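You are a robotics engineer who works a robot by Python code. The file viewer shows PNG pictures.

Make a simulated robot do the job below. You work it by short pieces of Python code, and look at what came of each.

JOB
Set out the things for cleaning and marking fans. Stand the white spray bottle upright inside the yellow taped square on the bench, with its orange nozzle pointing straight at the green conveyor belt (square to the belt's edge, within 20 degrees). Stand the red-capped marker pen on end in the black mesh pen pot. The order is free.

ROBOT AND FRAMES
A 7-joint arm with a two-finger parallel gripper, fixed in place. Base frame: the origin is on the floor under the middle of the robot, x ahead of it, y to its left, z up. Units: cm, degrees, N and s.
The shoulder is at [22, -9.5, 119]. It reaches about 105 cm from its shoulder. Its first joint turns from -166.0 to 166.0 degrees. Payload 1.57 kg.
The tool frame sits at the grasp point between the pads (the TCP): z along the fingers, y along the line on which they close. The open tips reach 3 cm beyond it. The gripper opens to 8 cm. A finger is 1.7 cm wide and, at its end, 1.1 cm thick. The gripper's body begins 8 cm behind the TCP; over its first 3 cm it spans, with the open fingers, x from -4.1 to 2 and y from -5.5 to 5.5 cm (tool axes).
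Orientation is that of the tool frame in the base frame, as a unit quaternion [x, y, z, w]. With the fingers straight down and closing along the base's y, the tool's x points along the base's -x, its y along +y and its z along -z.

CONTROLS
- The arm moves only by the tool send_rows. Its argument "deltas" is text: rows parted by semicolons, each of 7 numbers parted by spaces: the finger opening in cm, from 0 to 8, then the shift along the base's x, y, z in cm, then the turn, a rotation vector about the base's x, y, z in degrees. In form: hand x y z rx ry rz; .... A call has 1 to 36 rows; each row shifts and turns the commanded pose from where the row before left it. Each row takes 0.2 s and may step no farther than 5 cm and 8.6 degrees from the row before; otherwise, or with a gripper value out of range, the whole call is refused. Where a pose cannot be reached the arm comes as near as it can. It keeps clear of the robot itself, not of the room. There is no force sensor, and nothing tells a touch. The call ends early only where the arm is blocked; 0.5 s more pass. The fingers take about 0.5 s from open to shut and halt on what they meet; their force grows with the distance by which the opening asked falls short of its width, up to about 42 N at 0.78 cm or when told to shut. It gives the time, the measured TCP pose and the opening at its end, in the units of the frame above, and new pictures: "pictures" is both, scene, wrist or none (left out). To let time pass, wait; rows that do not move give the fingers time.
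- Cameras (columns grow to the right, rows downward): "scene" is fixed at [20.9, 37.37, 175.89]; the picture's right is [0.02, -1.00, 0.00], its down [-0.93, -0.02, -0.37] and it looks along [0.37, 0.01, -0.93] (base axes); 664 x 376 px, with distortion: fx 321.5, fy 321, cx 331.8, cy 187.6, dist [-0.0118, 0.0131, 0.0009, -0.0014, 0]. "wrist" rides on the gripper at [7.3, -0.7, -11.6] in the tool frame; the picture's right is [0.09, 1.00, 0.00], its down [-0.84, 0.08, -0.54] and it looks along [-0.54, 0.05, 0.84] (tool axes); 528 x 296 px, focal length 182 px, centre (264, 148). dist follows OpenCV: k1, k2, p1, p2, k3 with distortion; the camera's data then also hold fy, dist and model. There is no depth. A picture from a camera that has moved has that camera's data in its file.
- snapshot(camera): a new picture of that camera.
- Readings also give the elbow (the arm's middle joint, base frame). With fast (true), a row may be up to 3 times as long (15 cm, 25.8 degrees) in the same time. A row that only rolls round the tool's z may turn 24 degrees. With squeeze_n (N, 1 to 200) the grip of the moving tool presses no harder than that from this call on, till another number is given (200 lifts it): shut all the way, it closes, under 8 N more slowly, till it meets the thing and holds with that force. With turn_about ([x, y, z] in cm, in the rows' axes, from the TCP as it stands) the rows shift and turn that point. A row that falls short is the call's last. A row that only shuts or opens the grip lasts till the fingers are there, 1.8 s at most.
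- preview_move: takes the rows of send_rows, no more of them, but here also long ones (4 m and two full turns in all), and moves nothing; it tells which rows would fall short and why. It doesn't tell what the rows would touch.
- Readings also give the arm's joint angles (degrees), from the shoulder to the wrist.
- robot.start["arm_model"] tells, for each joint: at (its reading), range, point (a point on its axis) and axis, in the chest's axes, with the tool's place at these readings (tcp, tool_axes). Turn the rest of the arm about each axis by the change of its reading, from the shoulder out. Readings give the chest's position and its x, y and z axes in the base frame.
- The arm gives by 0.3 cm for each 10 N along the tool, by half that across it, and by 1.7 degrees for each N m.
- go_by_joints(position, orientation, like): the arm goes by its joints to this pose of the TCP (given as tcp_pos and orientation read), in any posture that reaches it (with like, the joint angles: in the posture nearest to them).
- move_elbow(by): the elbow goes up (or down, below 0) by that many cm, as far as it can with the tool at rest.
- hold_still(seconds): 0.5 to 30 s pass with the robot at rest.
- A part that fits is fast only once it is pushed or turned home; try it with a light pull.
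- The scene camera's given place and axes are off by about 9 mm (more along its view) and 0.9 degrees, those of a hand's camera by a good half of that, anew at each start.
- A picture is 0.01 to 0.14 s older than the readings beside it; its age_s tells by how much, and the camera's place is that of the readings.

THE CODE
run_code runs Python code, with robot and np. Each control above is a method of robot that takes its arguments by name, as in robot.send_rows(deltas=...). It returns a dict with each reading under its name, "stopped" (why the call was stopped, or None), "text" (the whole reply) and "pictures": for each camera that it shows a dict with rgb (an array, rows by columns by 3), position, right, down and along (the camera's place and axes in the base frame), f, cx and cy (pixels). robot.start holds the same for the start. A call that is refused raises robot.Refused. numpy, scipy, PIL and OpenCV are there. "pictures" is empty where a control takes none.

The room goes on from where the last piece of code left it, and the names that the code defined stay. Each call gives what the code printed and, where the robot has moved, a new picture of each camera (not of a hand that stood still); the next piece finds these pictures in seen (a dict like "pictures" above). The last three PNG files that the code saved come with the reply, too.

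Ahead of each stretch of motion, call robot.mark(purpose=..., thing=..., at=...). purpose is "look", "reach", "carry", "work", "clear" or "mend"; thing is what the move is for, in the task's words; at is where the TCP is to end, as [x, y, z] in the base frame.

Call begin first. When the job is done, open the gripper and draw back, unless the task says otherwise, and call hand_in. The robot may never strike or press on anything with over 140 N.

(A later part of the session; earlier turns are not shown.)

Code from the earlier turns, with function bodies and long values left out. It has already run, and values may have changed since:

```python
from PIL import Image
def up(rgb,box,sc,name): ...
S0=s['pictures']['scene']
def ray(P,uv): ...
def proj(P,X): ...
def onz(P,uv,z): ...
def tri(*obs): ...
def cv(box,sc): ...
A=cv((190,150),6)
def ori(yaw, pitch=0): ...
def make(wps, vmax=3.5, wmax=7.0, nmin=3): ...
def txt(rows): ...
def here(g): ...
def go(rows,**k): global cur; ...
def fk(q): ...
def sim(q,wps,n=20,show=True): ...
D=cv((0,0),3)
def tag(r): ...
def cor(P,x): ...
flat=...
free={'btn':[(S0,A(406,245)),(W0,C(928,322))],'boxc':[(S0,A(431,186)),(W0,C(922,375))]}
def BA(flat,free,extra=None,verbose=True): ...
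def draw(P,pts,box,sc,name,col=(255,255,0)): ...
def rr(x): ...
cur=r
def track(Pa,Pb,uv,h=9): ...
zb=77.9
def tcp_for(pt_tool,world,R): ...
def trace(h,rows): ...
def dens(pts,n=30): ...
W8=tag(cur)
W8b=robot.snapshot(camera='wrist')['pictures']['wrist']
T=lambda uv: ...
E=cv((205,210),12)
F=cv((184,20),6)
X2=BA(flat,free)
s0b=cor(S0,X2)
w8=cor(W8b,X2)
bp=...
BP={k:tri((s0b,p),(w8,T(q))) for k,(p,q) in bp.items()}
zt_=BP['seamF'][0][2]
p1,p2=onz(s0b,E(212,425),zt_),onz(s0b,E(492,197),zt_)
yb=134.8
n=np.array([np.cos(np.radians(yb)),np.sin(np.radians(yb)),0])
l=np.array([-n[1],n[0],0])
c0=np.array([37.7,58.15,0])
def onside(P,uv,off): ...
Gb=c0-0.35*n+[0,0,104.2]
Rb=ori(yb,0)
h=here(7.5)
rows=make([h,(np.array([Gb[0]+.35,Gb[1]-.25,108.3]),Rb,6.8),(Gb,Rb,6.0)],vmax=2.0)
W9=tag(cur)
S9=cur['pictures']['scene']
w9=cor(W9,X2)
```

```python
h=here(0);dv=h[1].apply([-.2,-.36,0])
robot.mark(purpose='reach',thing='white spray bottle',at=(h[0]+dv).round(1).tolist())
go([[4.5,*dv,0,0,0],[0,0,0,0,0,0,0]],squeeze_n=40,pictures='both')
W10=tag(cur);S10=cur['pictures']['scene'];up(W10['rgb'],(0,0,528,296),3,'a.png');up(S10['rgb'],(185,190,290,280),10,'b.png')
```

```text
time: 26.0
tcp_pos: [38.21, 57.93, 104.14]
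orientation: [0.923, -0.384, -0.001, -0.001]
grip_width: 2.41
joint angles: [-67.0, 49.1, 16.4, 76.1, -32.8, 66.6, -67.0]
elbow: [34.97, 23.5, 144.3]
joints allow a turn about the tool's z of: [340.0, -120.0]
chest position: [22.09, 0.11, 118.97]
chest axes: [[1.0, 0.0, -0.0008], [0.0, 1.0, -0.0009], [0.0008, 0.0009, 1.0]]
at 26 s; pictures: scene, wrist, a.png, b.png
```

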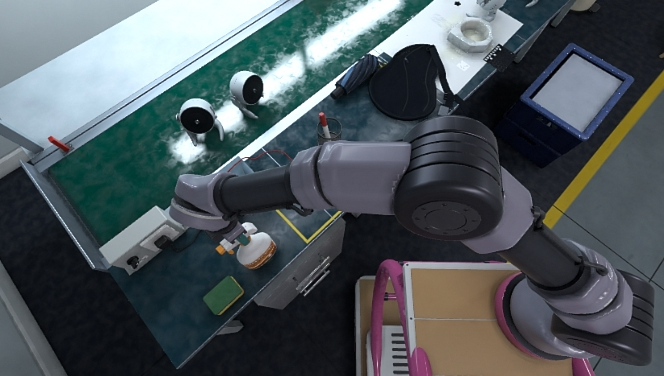

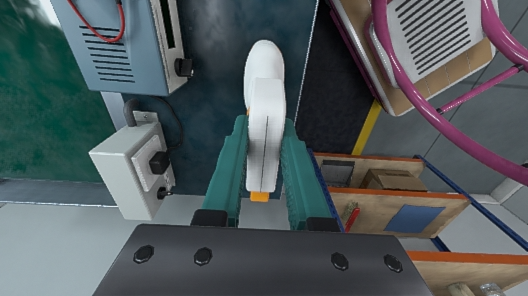

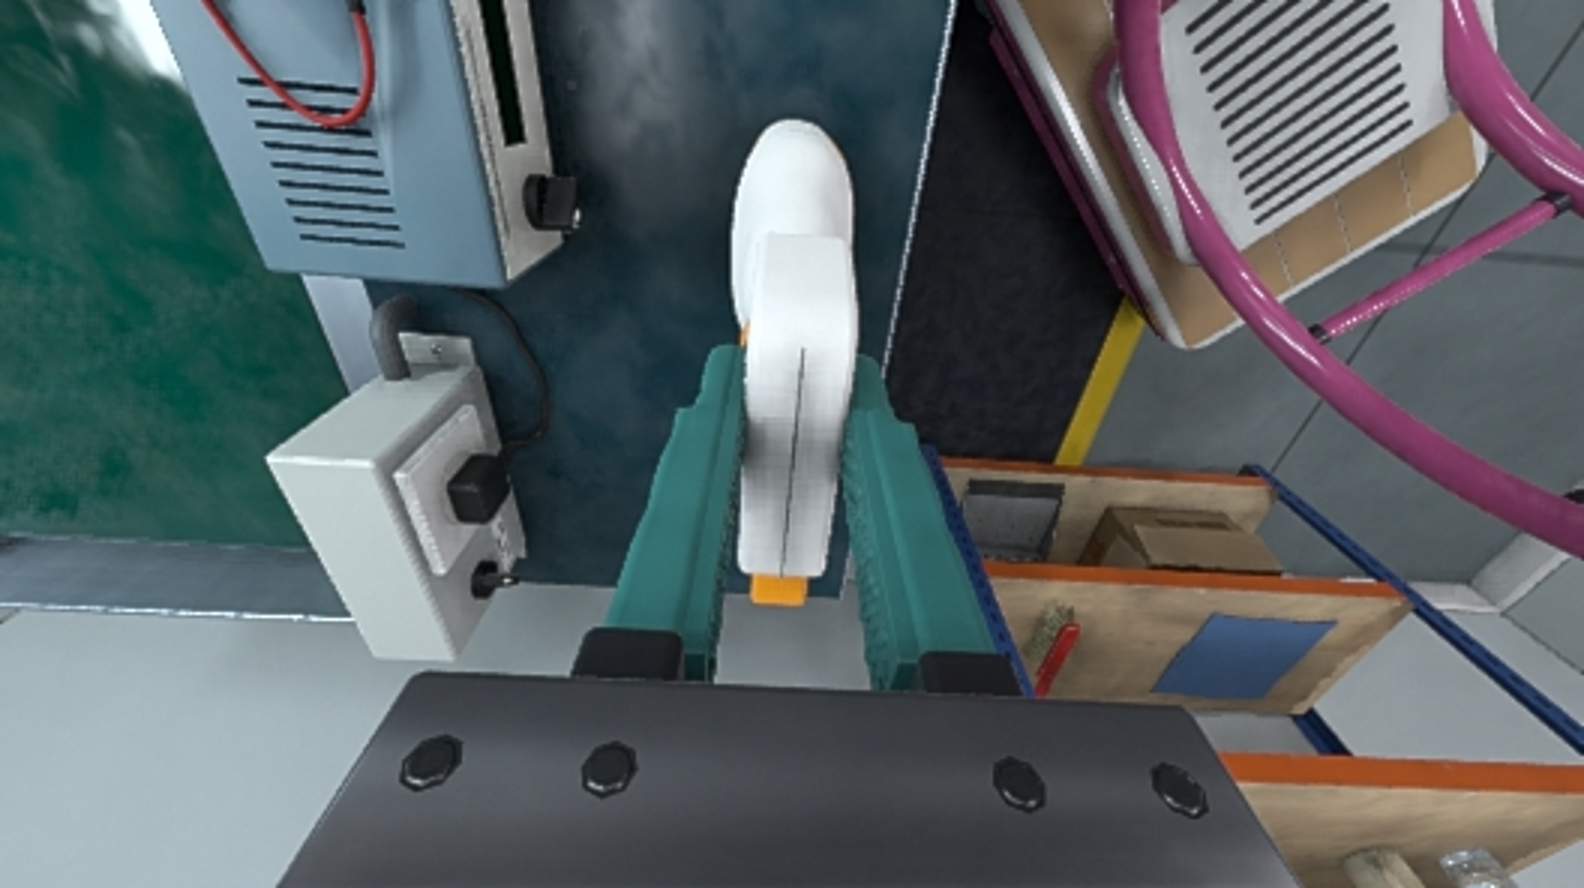

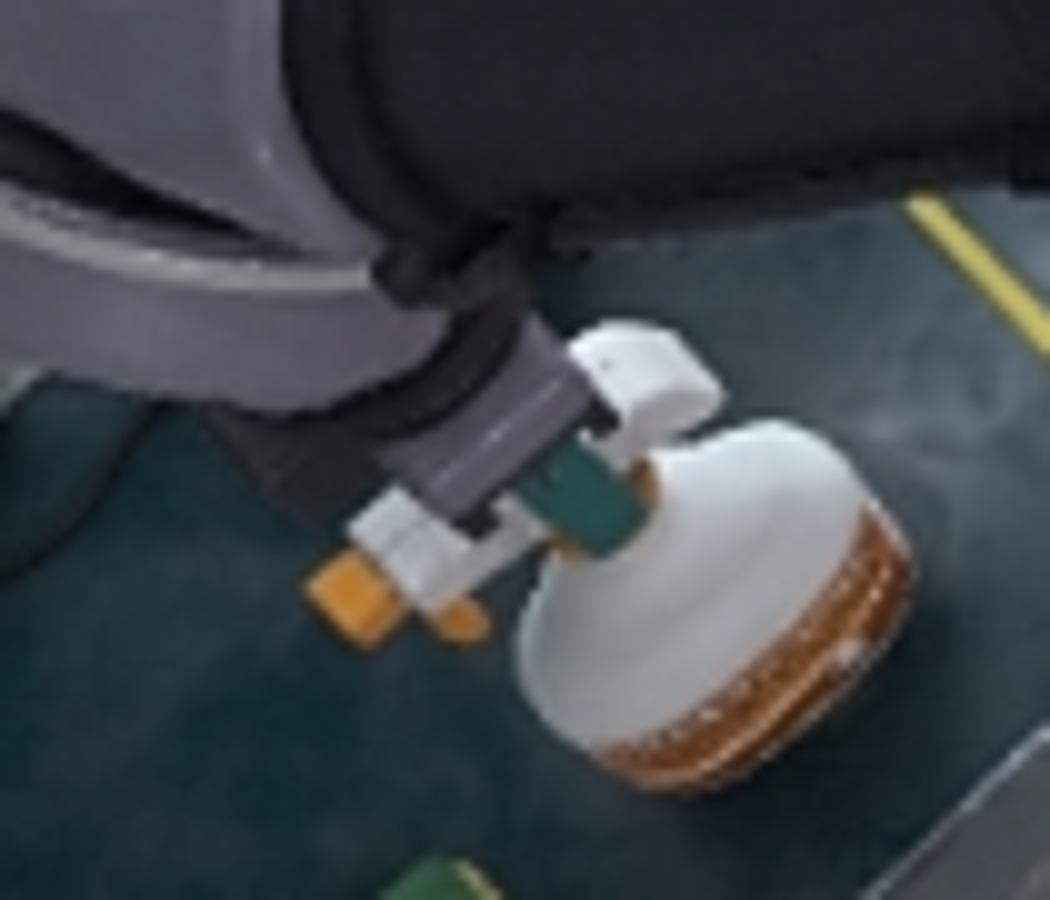

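```python
h=here(0);z0=h[0][2];Rs=ori(45.5,0)
Ps=np.array([53.05,42.85,z0])
wps=[h,(h[0]+[0.1,-0.1,3.0],h[1],0),((h[0]+Ps)/2+[0,0,4.5],ori(90,0),0),(Ps+[0,0,2.0],Rs,0)]
rows=make(wps,vmax=2.2,wmax=6.5)
print(len(rows),robot.preview_move(deltas=txt(rows))['text'])
robot.mark(purpose='carry',thing='white spray bottle',at=(Ps+[0,0,2]).round(1).tolist())
go(rows,pictures='both')
W11=tag(cur);S11=cur['pictures']['scene'];up(W11['rgb'],(0,0,528,296),3,'a.png');up(S11['rgb'],(250,150,360,255),9,'b.png')
```

```text
17 every row is in reach
time: 29.9
tcp_pos: [52.99, 42.92, 106.17]
orientation: [-0.388, 0.922, -0.002, -0.002]
grip_width: 2.42
joint angles: [-62.4, 37.0, -4.2, 94.6, -11.8, 56.9, -3.9]
elbow: [35.8, 16.25, 151.37]
joints allow a turn about the tool's z of: [280.0, -200.0]
chest position: [22.11, 0.09, 118.97]
chest axes: [[1.0, 0.0, -0.001], [0.0, 1.0, -0.0008], [0.001, 0.0008, 1.0]]
at 30 s; pictures: scene, wrist, a.png, b.png
```

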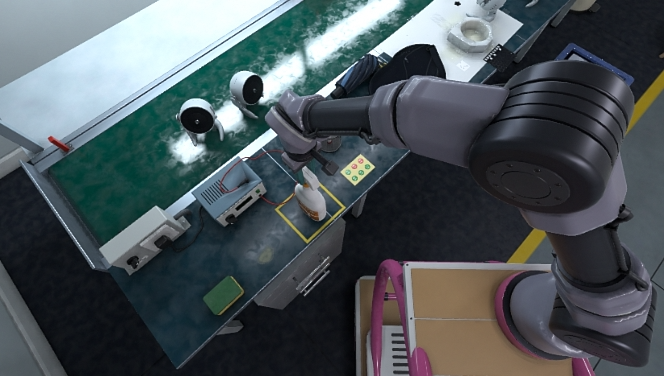

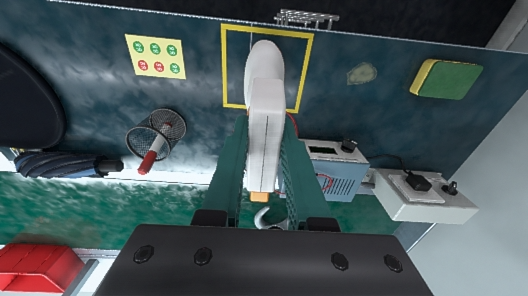

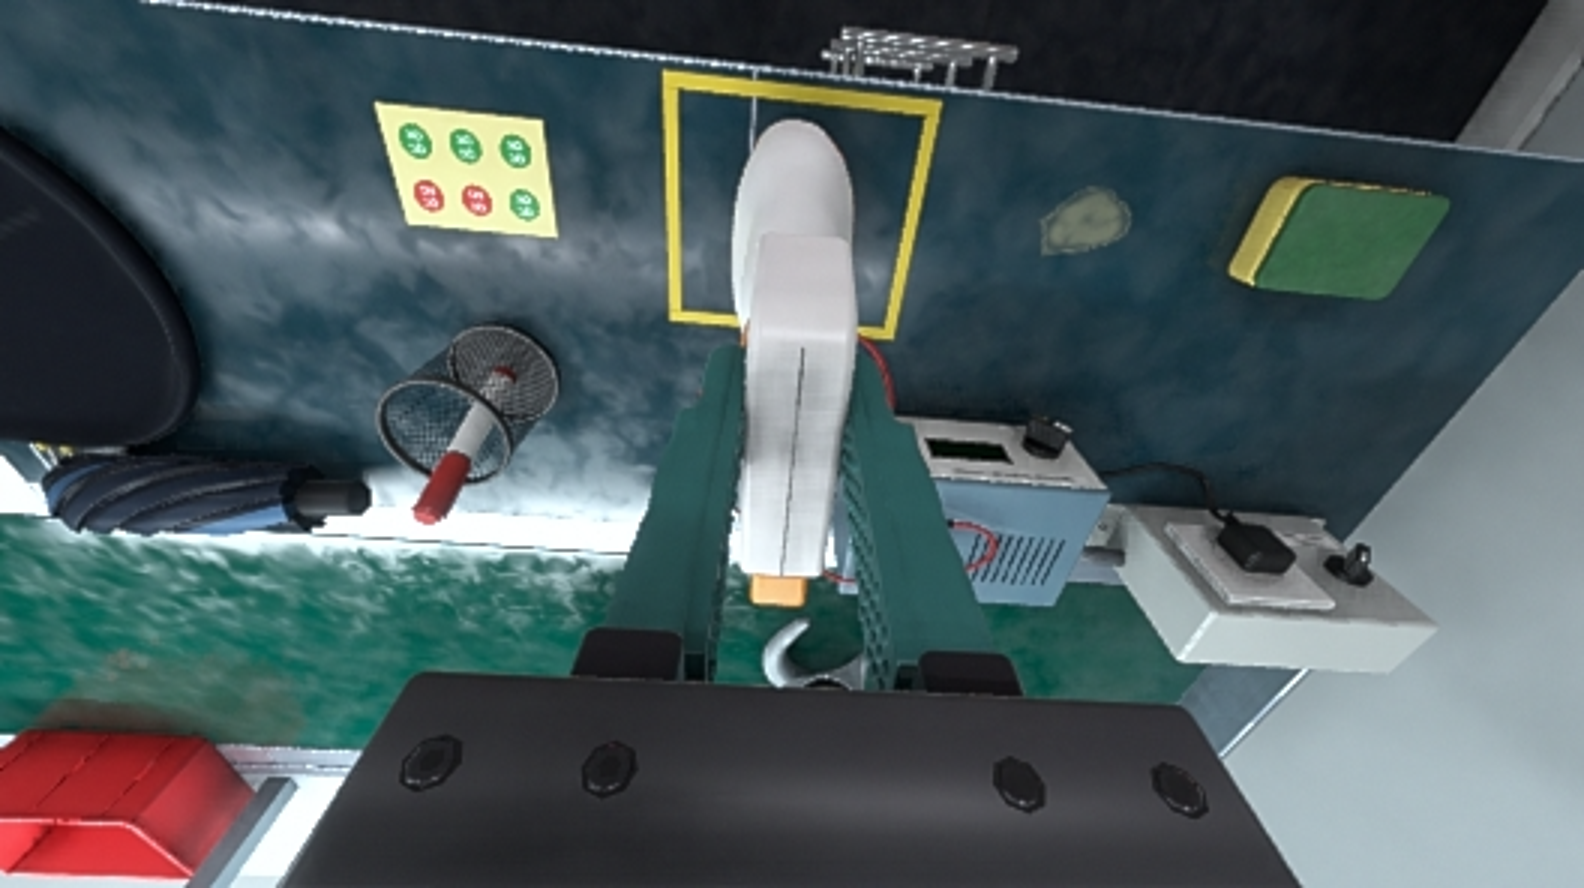

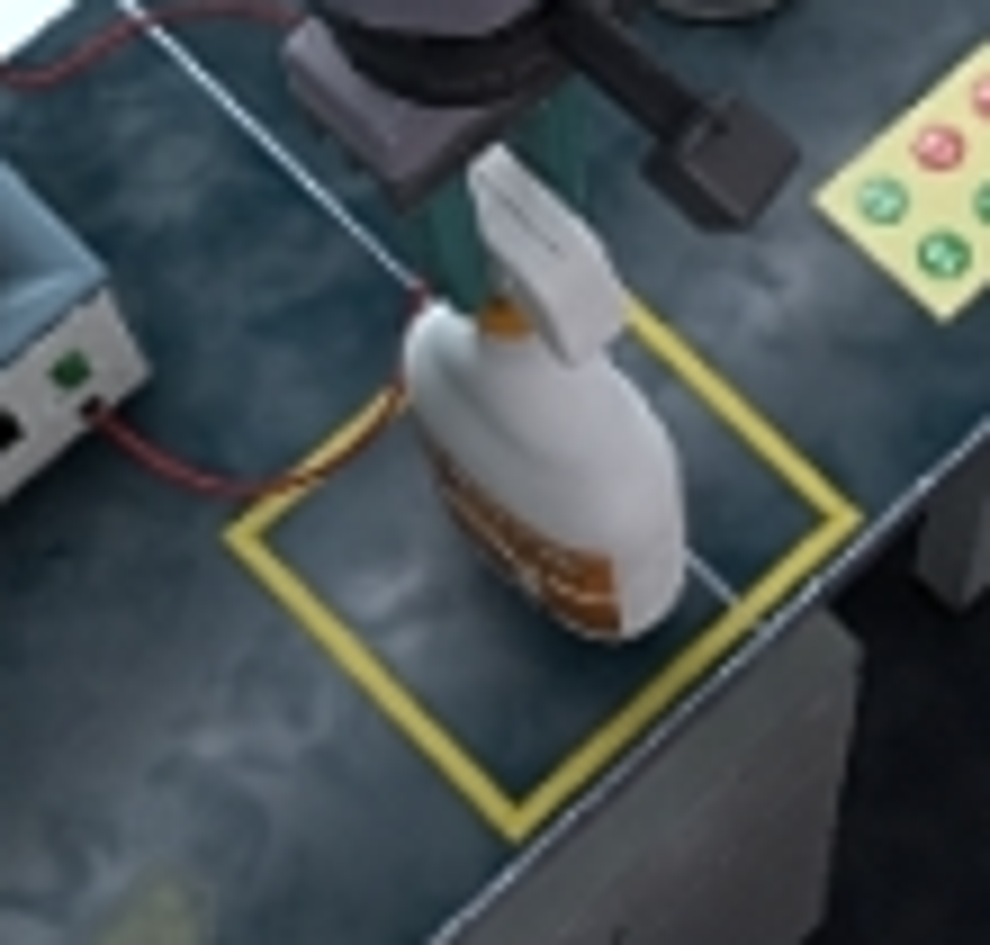

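```python
w11=cor(W11,X2);u=np.array([np.cos(np.radians(45.5)),np.sin(np.radians(45.5)),0]);v=np.array([-u[1],u[0],0])
cs=np.array([onz(w11,D(*p),77.93) for p in[(663,70),(942,101),(894,340),(669,321)]]);cc=cs.mean(0);print(cs,cc)
uv_=lambda p:np.array([(p-cc)@u,(p-cc)@v])
print([uv_(p) for p in cs]);print('base back',uv_(onz(w11,D(797,120),80.5)),'tcp',uv_(W11['p']))
e=onz(w11,D(1584,160),77.93)-onz(w11,D(150,2),77.93);print('edge',np.degrees(np.arctan2(e[1],e[0])))
e=onz(w11,D(620,556),79)-onz(w11,D(0,513),79);print('belt',np.degrees(np.arctan2(e[1],e[0])))
e=onz(w11,D(783,575),106.7)-onz(w11,D(803,348),106.7);print('nozzle',np.degrees(np.arctan2(e[1],e[0])))
```

```text
[[54.01 31.78 77.93]
 [42.01 43.71 77.93]
 [52.93 54.78 77.93]
 [65.1  42.75 77.93]] [53.51 43.25 77.93]
[array([-7.84, -8.4 ]), array([-7.74,  8.53]), array([7.82, 8.49]), array([ 7.76, -8.62])]
base back [-6.08 -0.25] tcp [-0.6   0.14]
edge 135.2676116659119
belt 134.74239873262601
nozzle 46.29153461882909
at 30 s; pictures: none, as the robot has not moved
```

```python
h=here(0);Pd=h[0]+0.65*u;Pd[2]=z0-0.1
rows=make([h,(h[0]+0.6*u+[0,0,-1.0],ori(45.2,0),0),(Pd,ori(45,0),0)],vmax=0.8)
robot.mark(purpose='carry',thing='white spray bottle',at=Pd.round(1).tolist())
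go(rows,pictures='both')
W12=tag(cur);S12=cur['pictures']['scene'];up(W12['rgb'],(0,0,528,296),3,'a.png');up(S12['rgb'],(250,150,360,255),9,'b.png')
print(fk(cur['joint angles'])[0],fk([-67.0, 49.1, 16.4, 76.1, -32.8, 66.6, -67.0])[0])
```

```text
time: 31.0
tcp_pos: [53.26, 43.37, 104.17]
orientation: [-0.384, 0.923, -0.002, -0.001]
grip_width: 2.42
joint angles: [-62.2, 39.3, -4.1, 93.9, -11.2, 55.0, -3.0]
elbow: [36.19, 17.62, 149.99]
joints allow a turn about the tool's z of: [280.0, -200.0]
chest position: [22.09, 0.08, 118.97]
chest axes: [[1.0, 0.0, -0.0009], [0.0, 1.0, -0.0007], [0.0009, 0.0007, 1.0]]
[ 53.34  43.29 104.21] [ 38.08  57.78 104.23]
at 31 s; pictures: scene, wrist, a.png, b.png
```

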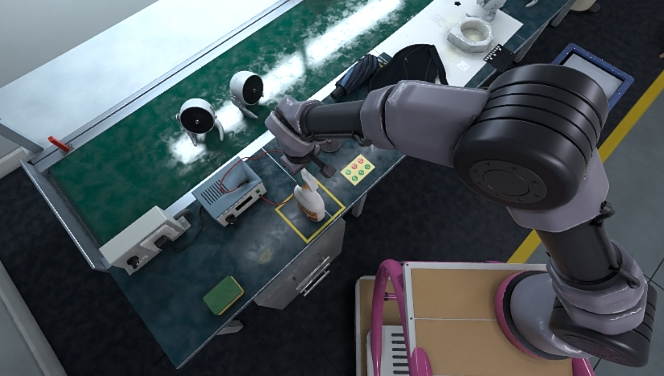

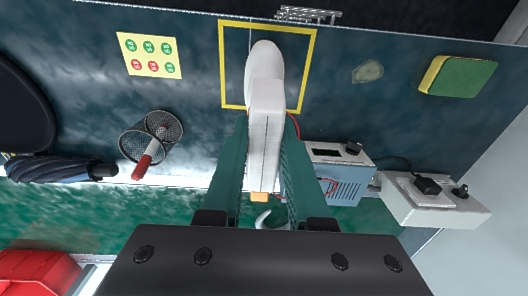

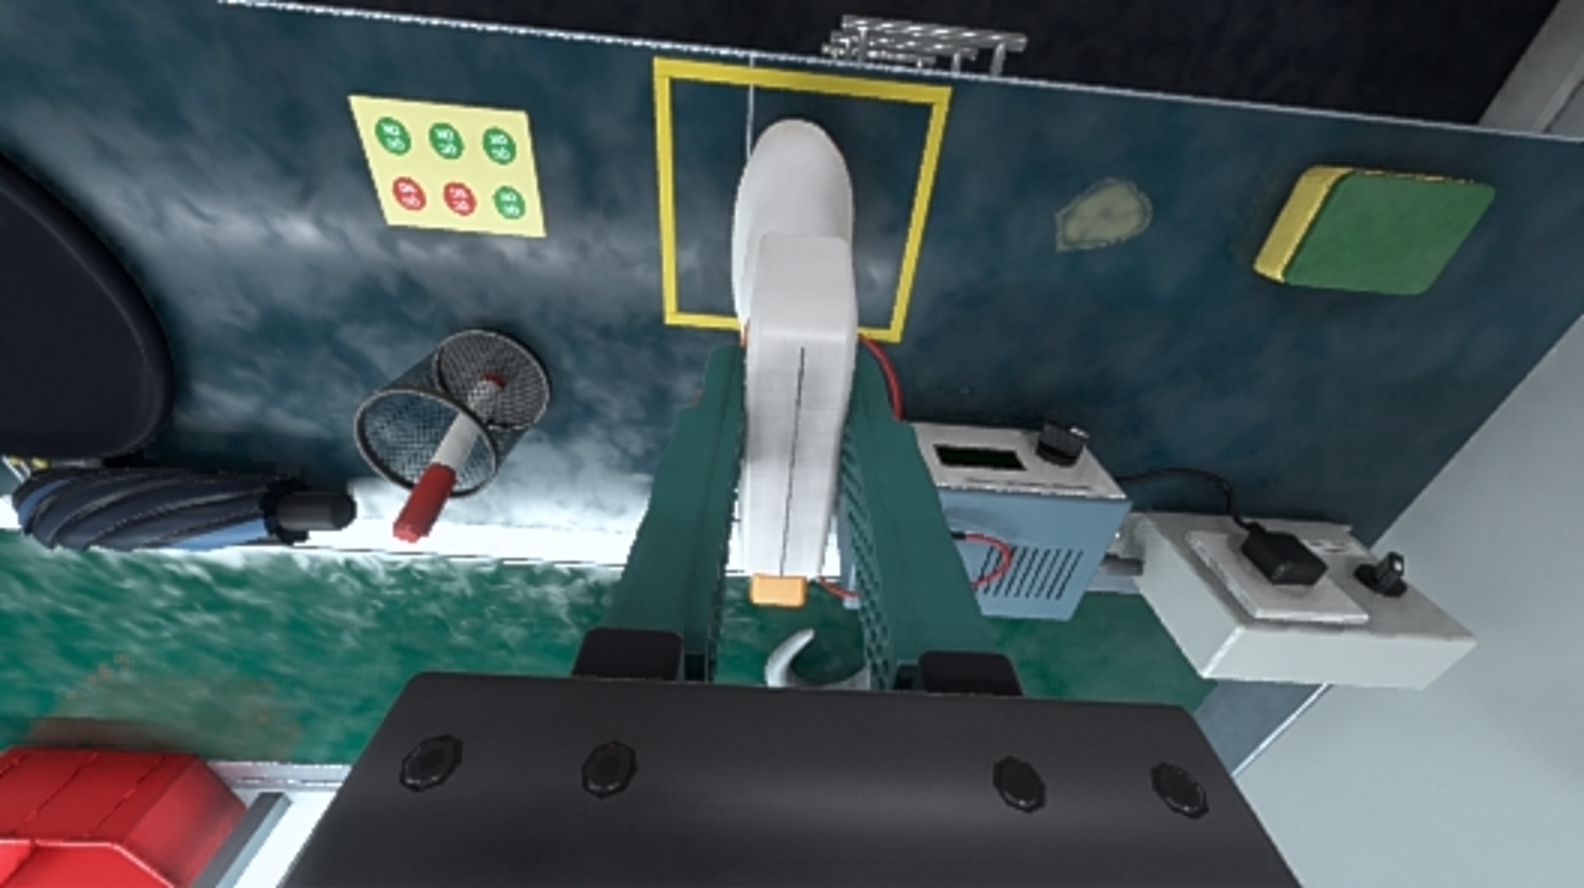

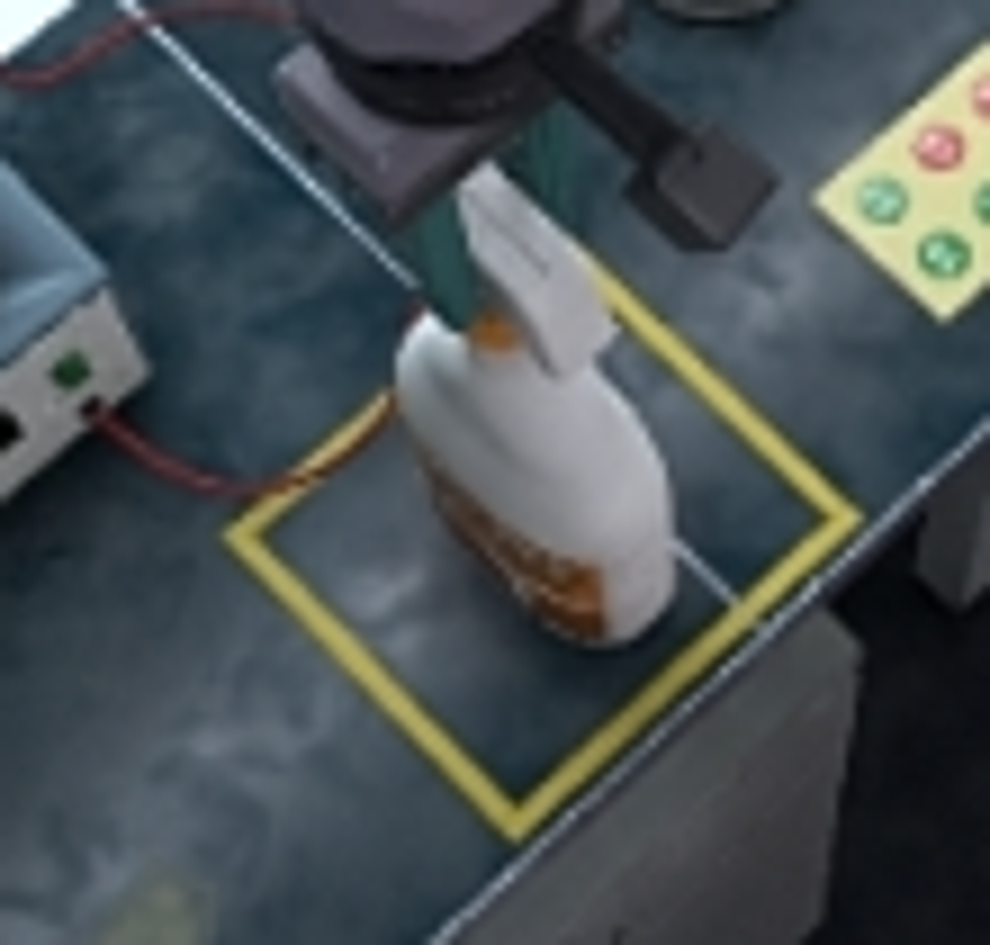

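```python
h=here(7.5);Pe=np.array([49.5,35,117.])
robot.mark(purpose='clear',thing='white spray bottle',at=Pe.tolist())
rows=make([h,(h[0]+[0,0,6.0],h[1],7.5),(Pe,h[1],7.5)],vmax=3.0)
print(robot.preview_move(deltas=txt(rows))['text'])
go([[7.5,0,0,0,0,0,0]],pictures='none')
if cur['grip_width']>6:
    go(rows,pictures='both')
    W13=tag(cur);S13=cur['pictures']['scene'];up(W13['rgb'],(0,0,528,296),3,'a.png');up(S13['rgb'],(250,100,390,255),7,'b.png')
```

```text
every row is in reach
time: 32.2
tcp_pos: [53.42, 43.37, 104.1]
orientation: [-0.38, 0.925, -0.001, -0.002]
grip_width: 7.48
joint angles: [-62.2, 39.2, -4.1, 94.1, -10.9, 54.7, -2.7]
elbow: [36.51, 17.47, 150.47]
joints allow a turn about the tool's z of: [280.0, -200.0]
chest position: [22.09, 0.07, 118.97]
chest axes: [[1.0, 0.0, -0.0008], [0.0, 1.0, -0.0006], [0.0008, 0.0006, 1.0]]
time: 34.2
tcp_pos: [49.59, 34.85, 116.68]
orientation: [-0.38, 0.925, 0.002, 0.0]
grip_width: 7.48
joint angles: [-61.6, 19.6, -4.3, 106.2, -15.2, 63.3, -5.4]
elbow: [30.92, 6.63, 158.76]
joints allow a turn about the tool's z of: [290.0, -200.0]
chest position: [22.03, 0.07, 118.93]
chest axes: [[1.0, 0.0001, -0.0008], [-0.0001, 1.0, -0.0002], [0.0008, 0.0002, 1.0]]
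at 34 s; pictures: scene, wrist, a.png, b.png
```

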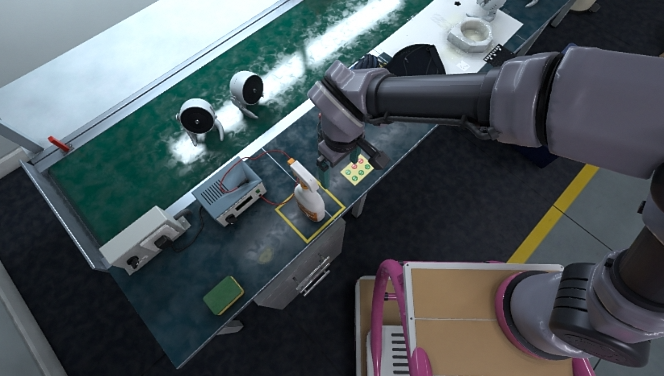

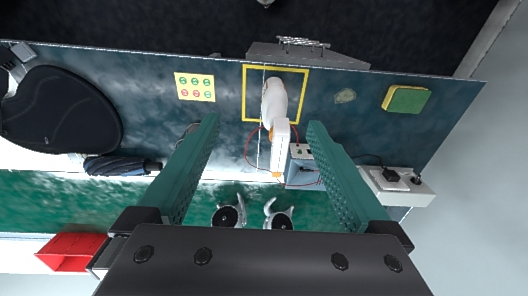

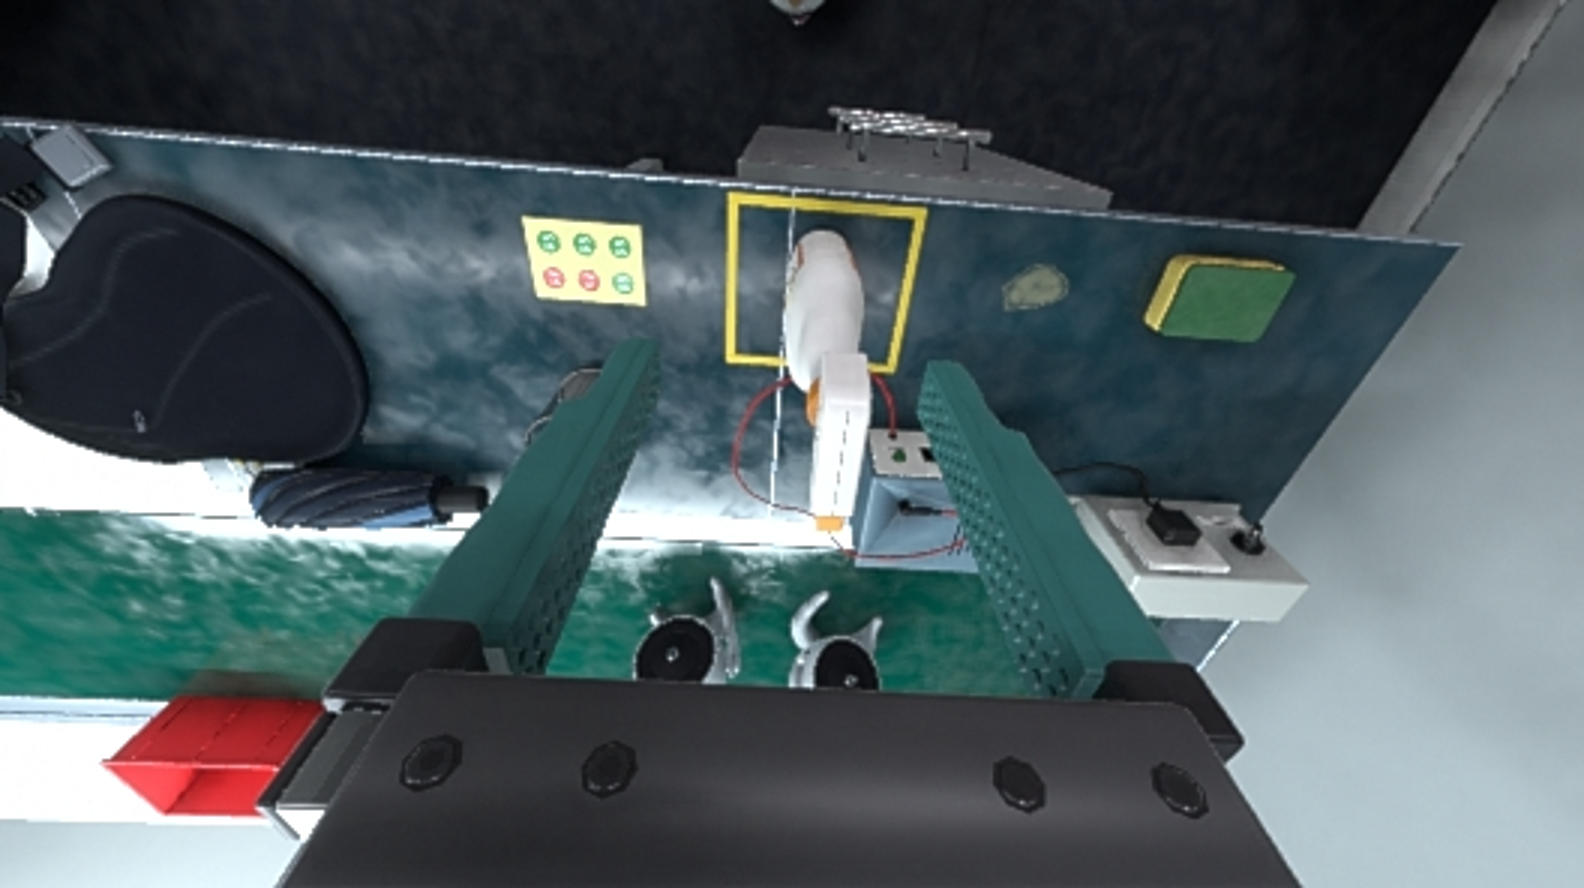

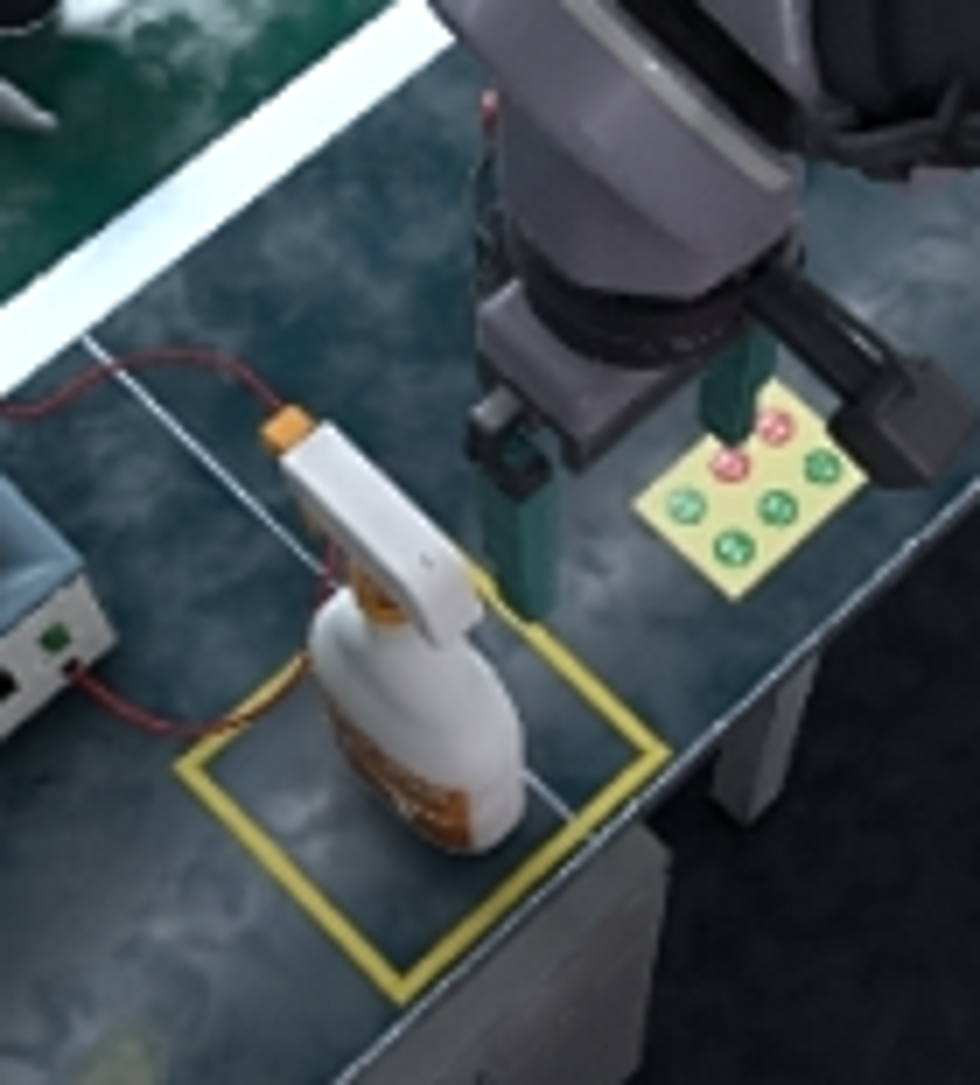

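```python
w13=cor(W13,X2);w12=cor(W12,X2)
e=onz(w13,D(832,515),104.7)-onz(w13,D(848,412),104.7);print('nozzle heading',np.degrees(np.arctan2(e[1],e[0])))
print('base back',uv_(onz(w13,D(825,230),78.4)))
t=onz(w12,D(492,384),78.6);top=tri((w12,D(407,531)),(cor(S10,X2),(321.5,115)));print(t,top,np.degrees(np.arccos((top[0]-t)[2]/np.linalg.norm(top[0]-t))))
ims=[np.array(Image.fromarray(P['rgb']).crop((90,30,470,330)).resize((760,600),Image.BICUBIC)) for P in (S0,S10,S13)]
Image.fromarray(np.hstack(ims)).save('a.png')
```

```text
nozzle heading 45.09392734800036
base back [-5.87 -0.12]
[78.12 37.64 78.6 ] (array([79.34, 39.94, 91.97]), [0.03, 0.03]) 11.027957994903304
at 34 s; pictures: none, as the robot has not moved
```

Request:
hand_in()

```text
Handed in.
```

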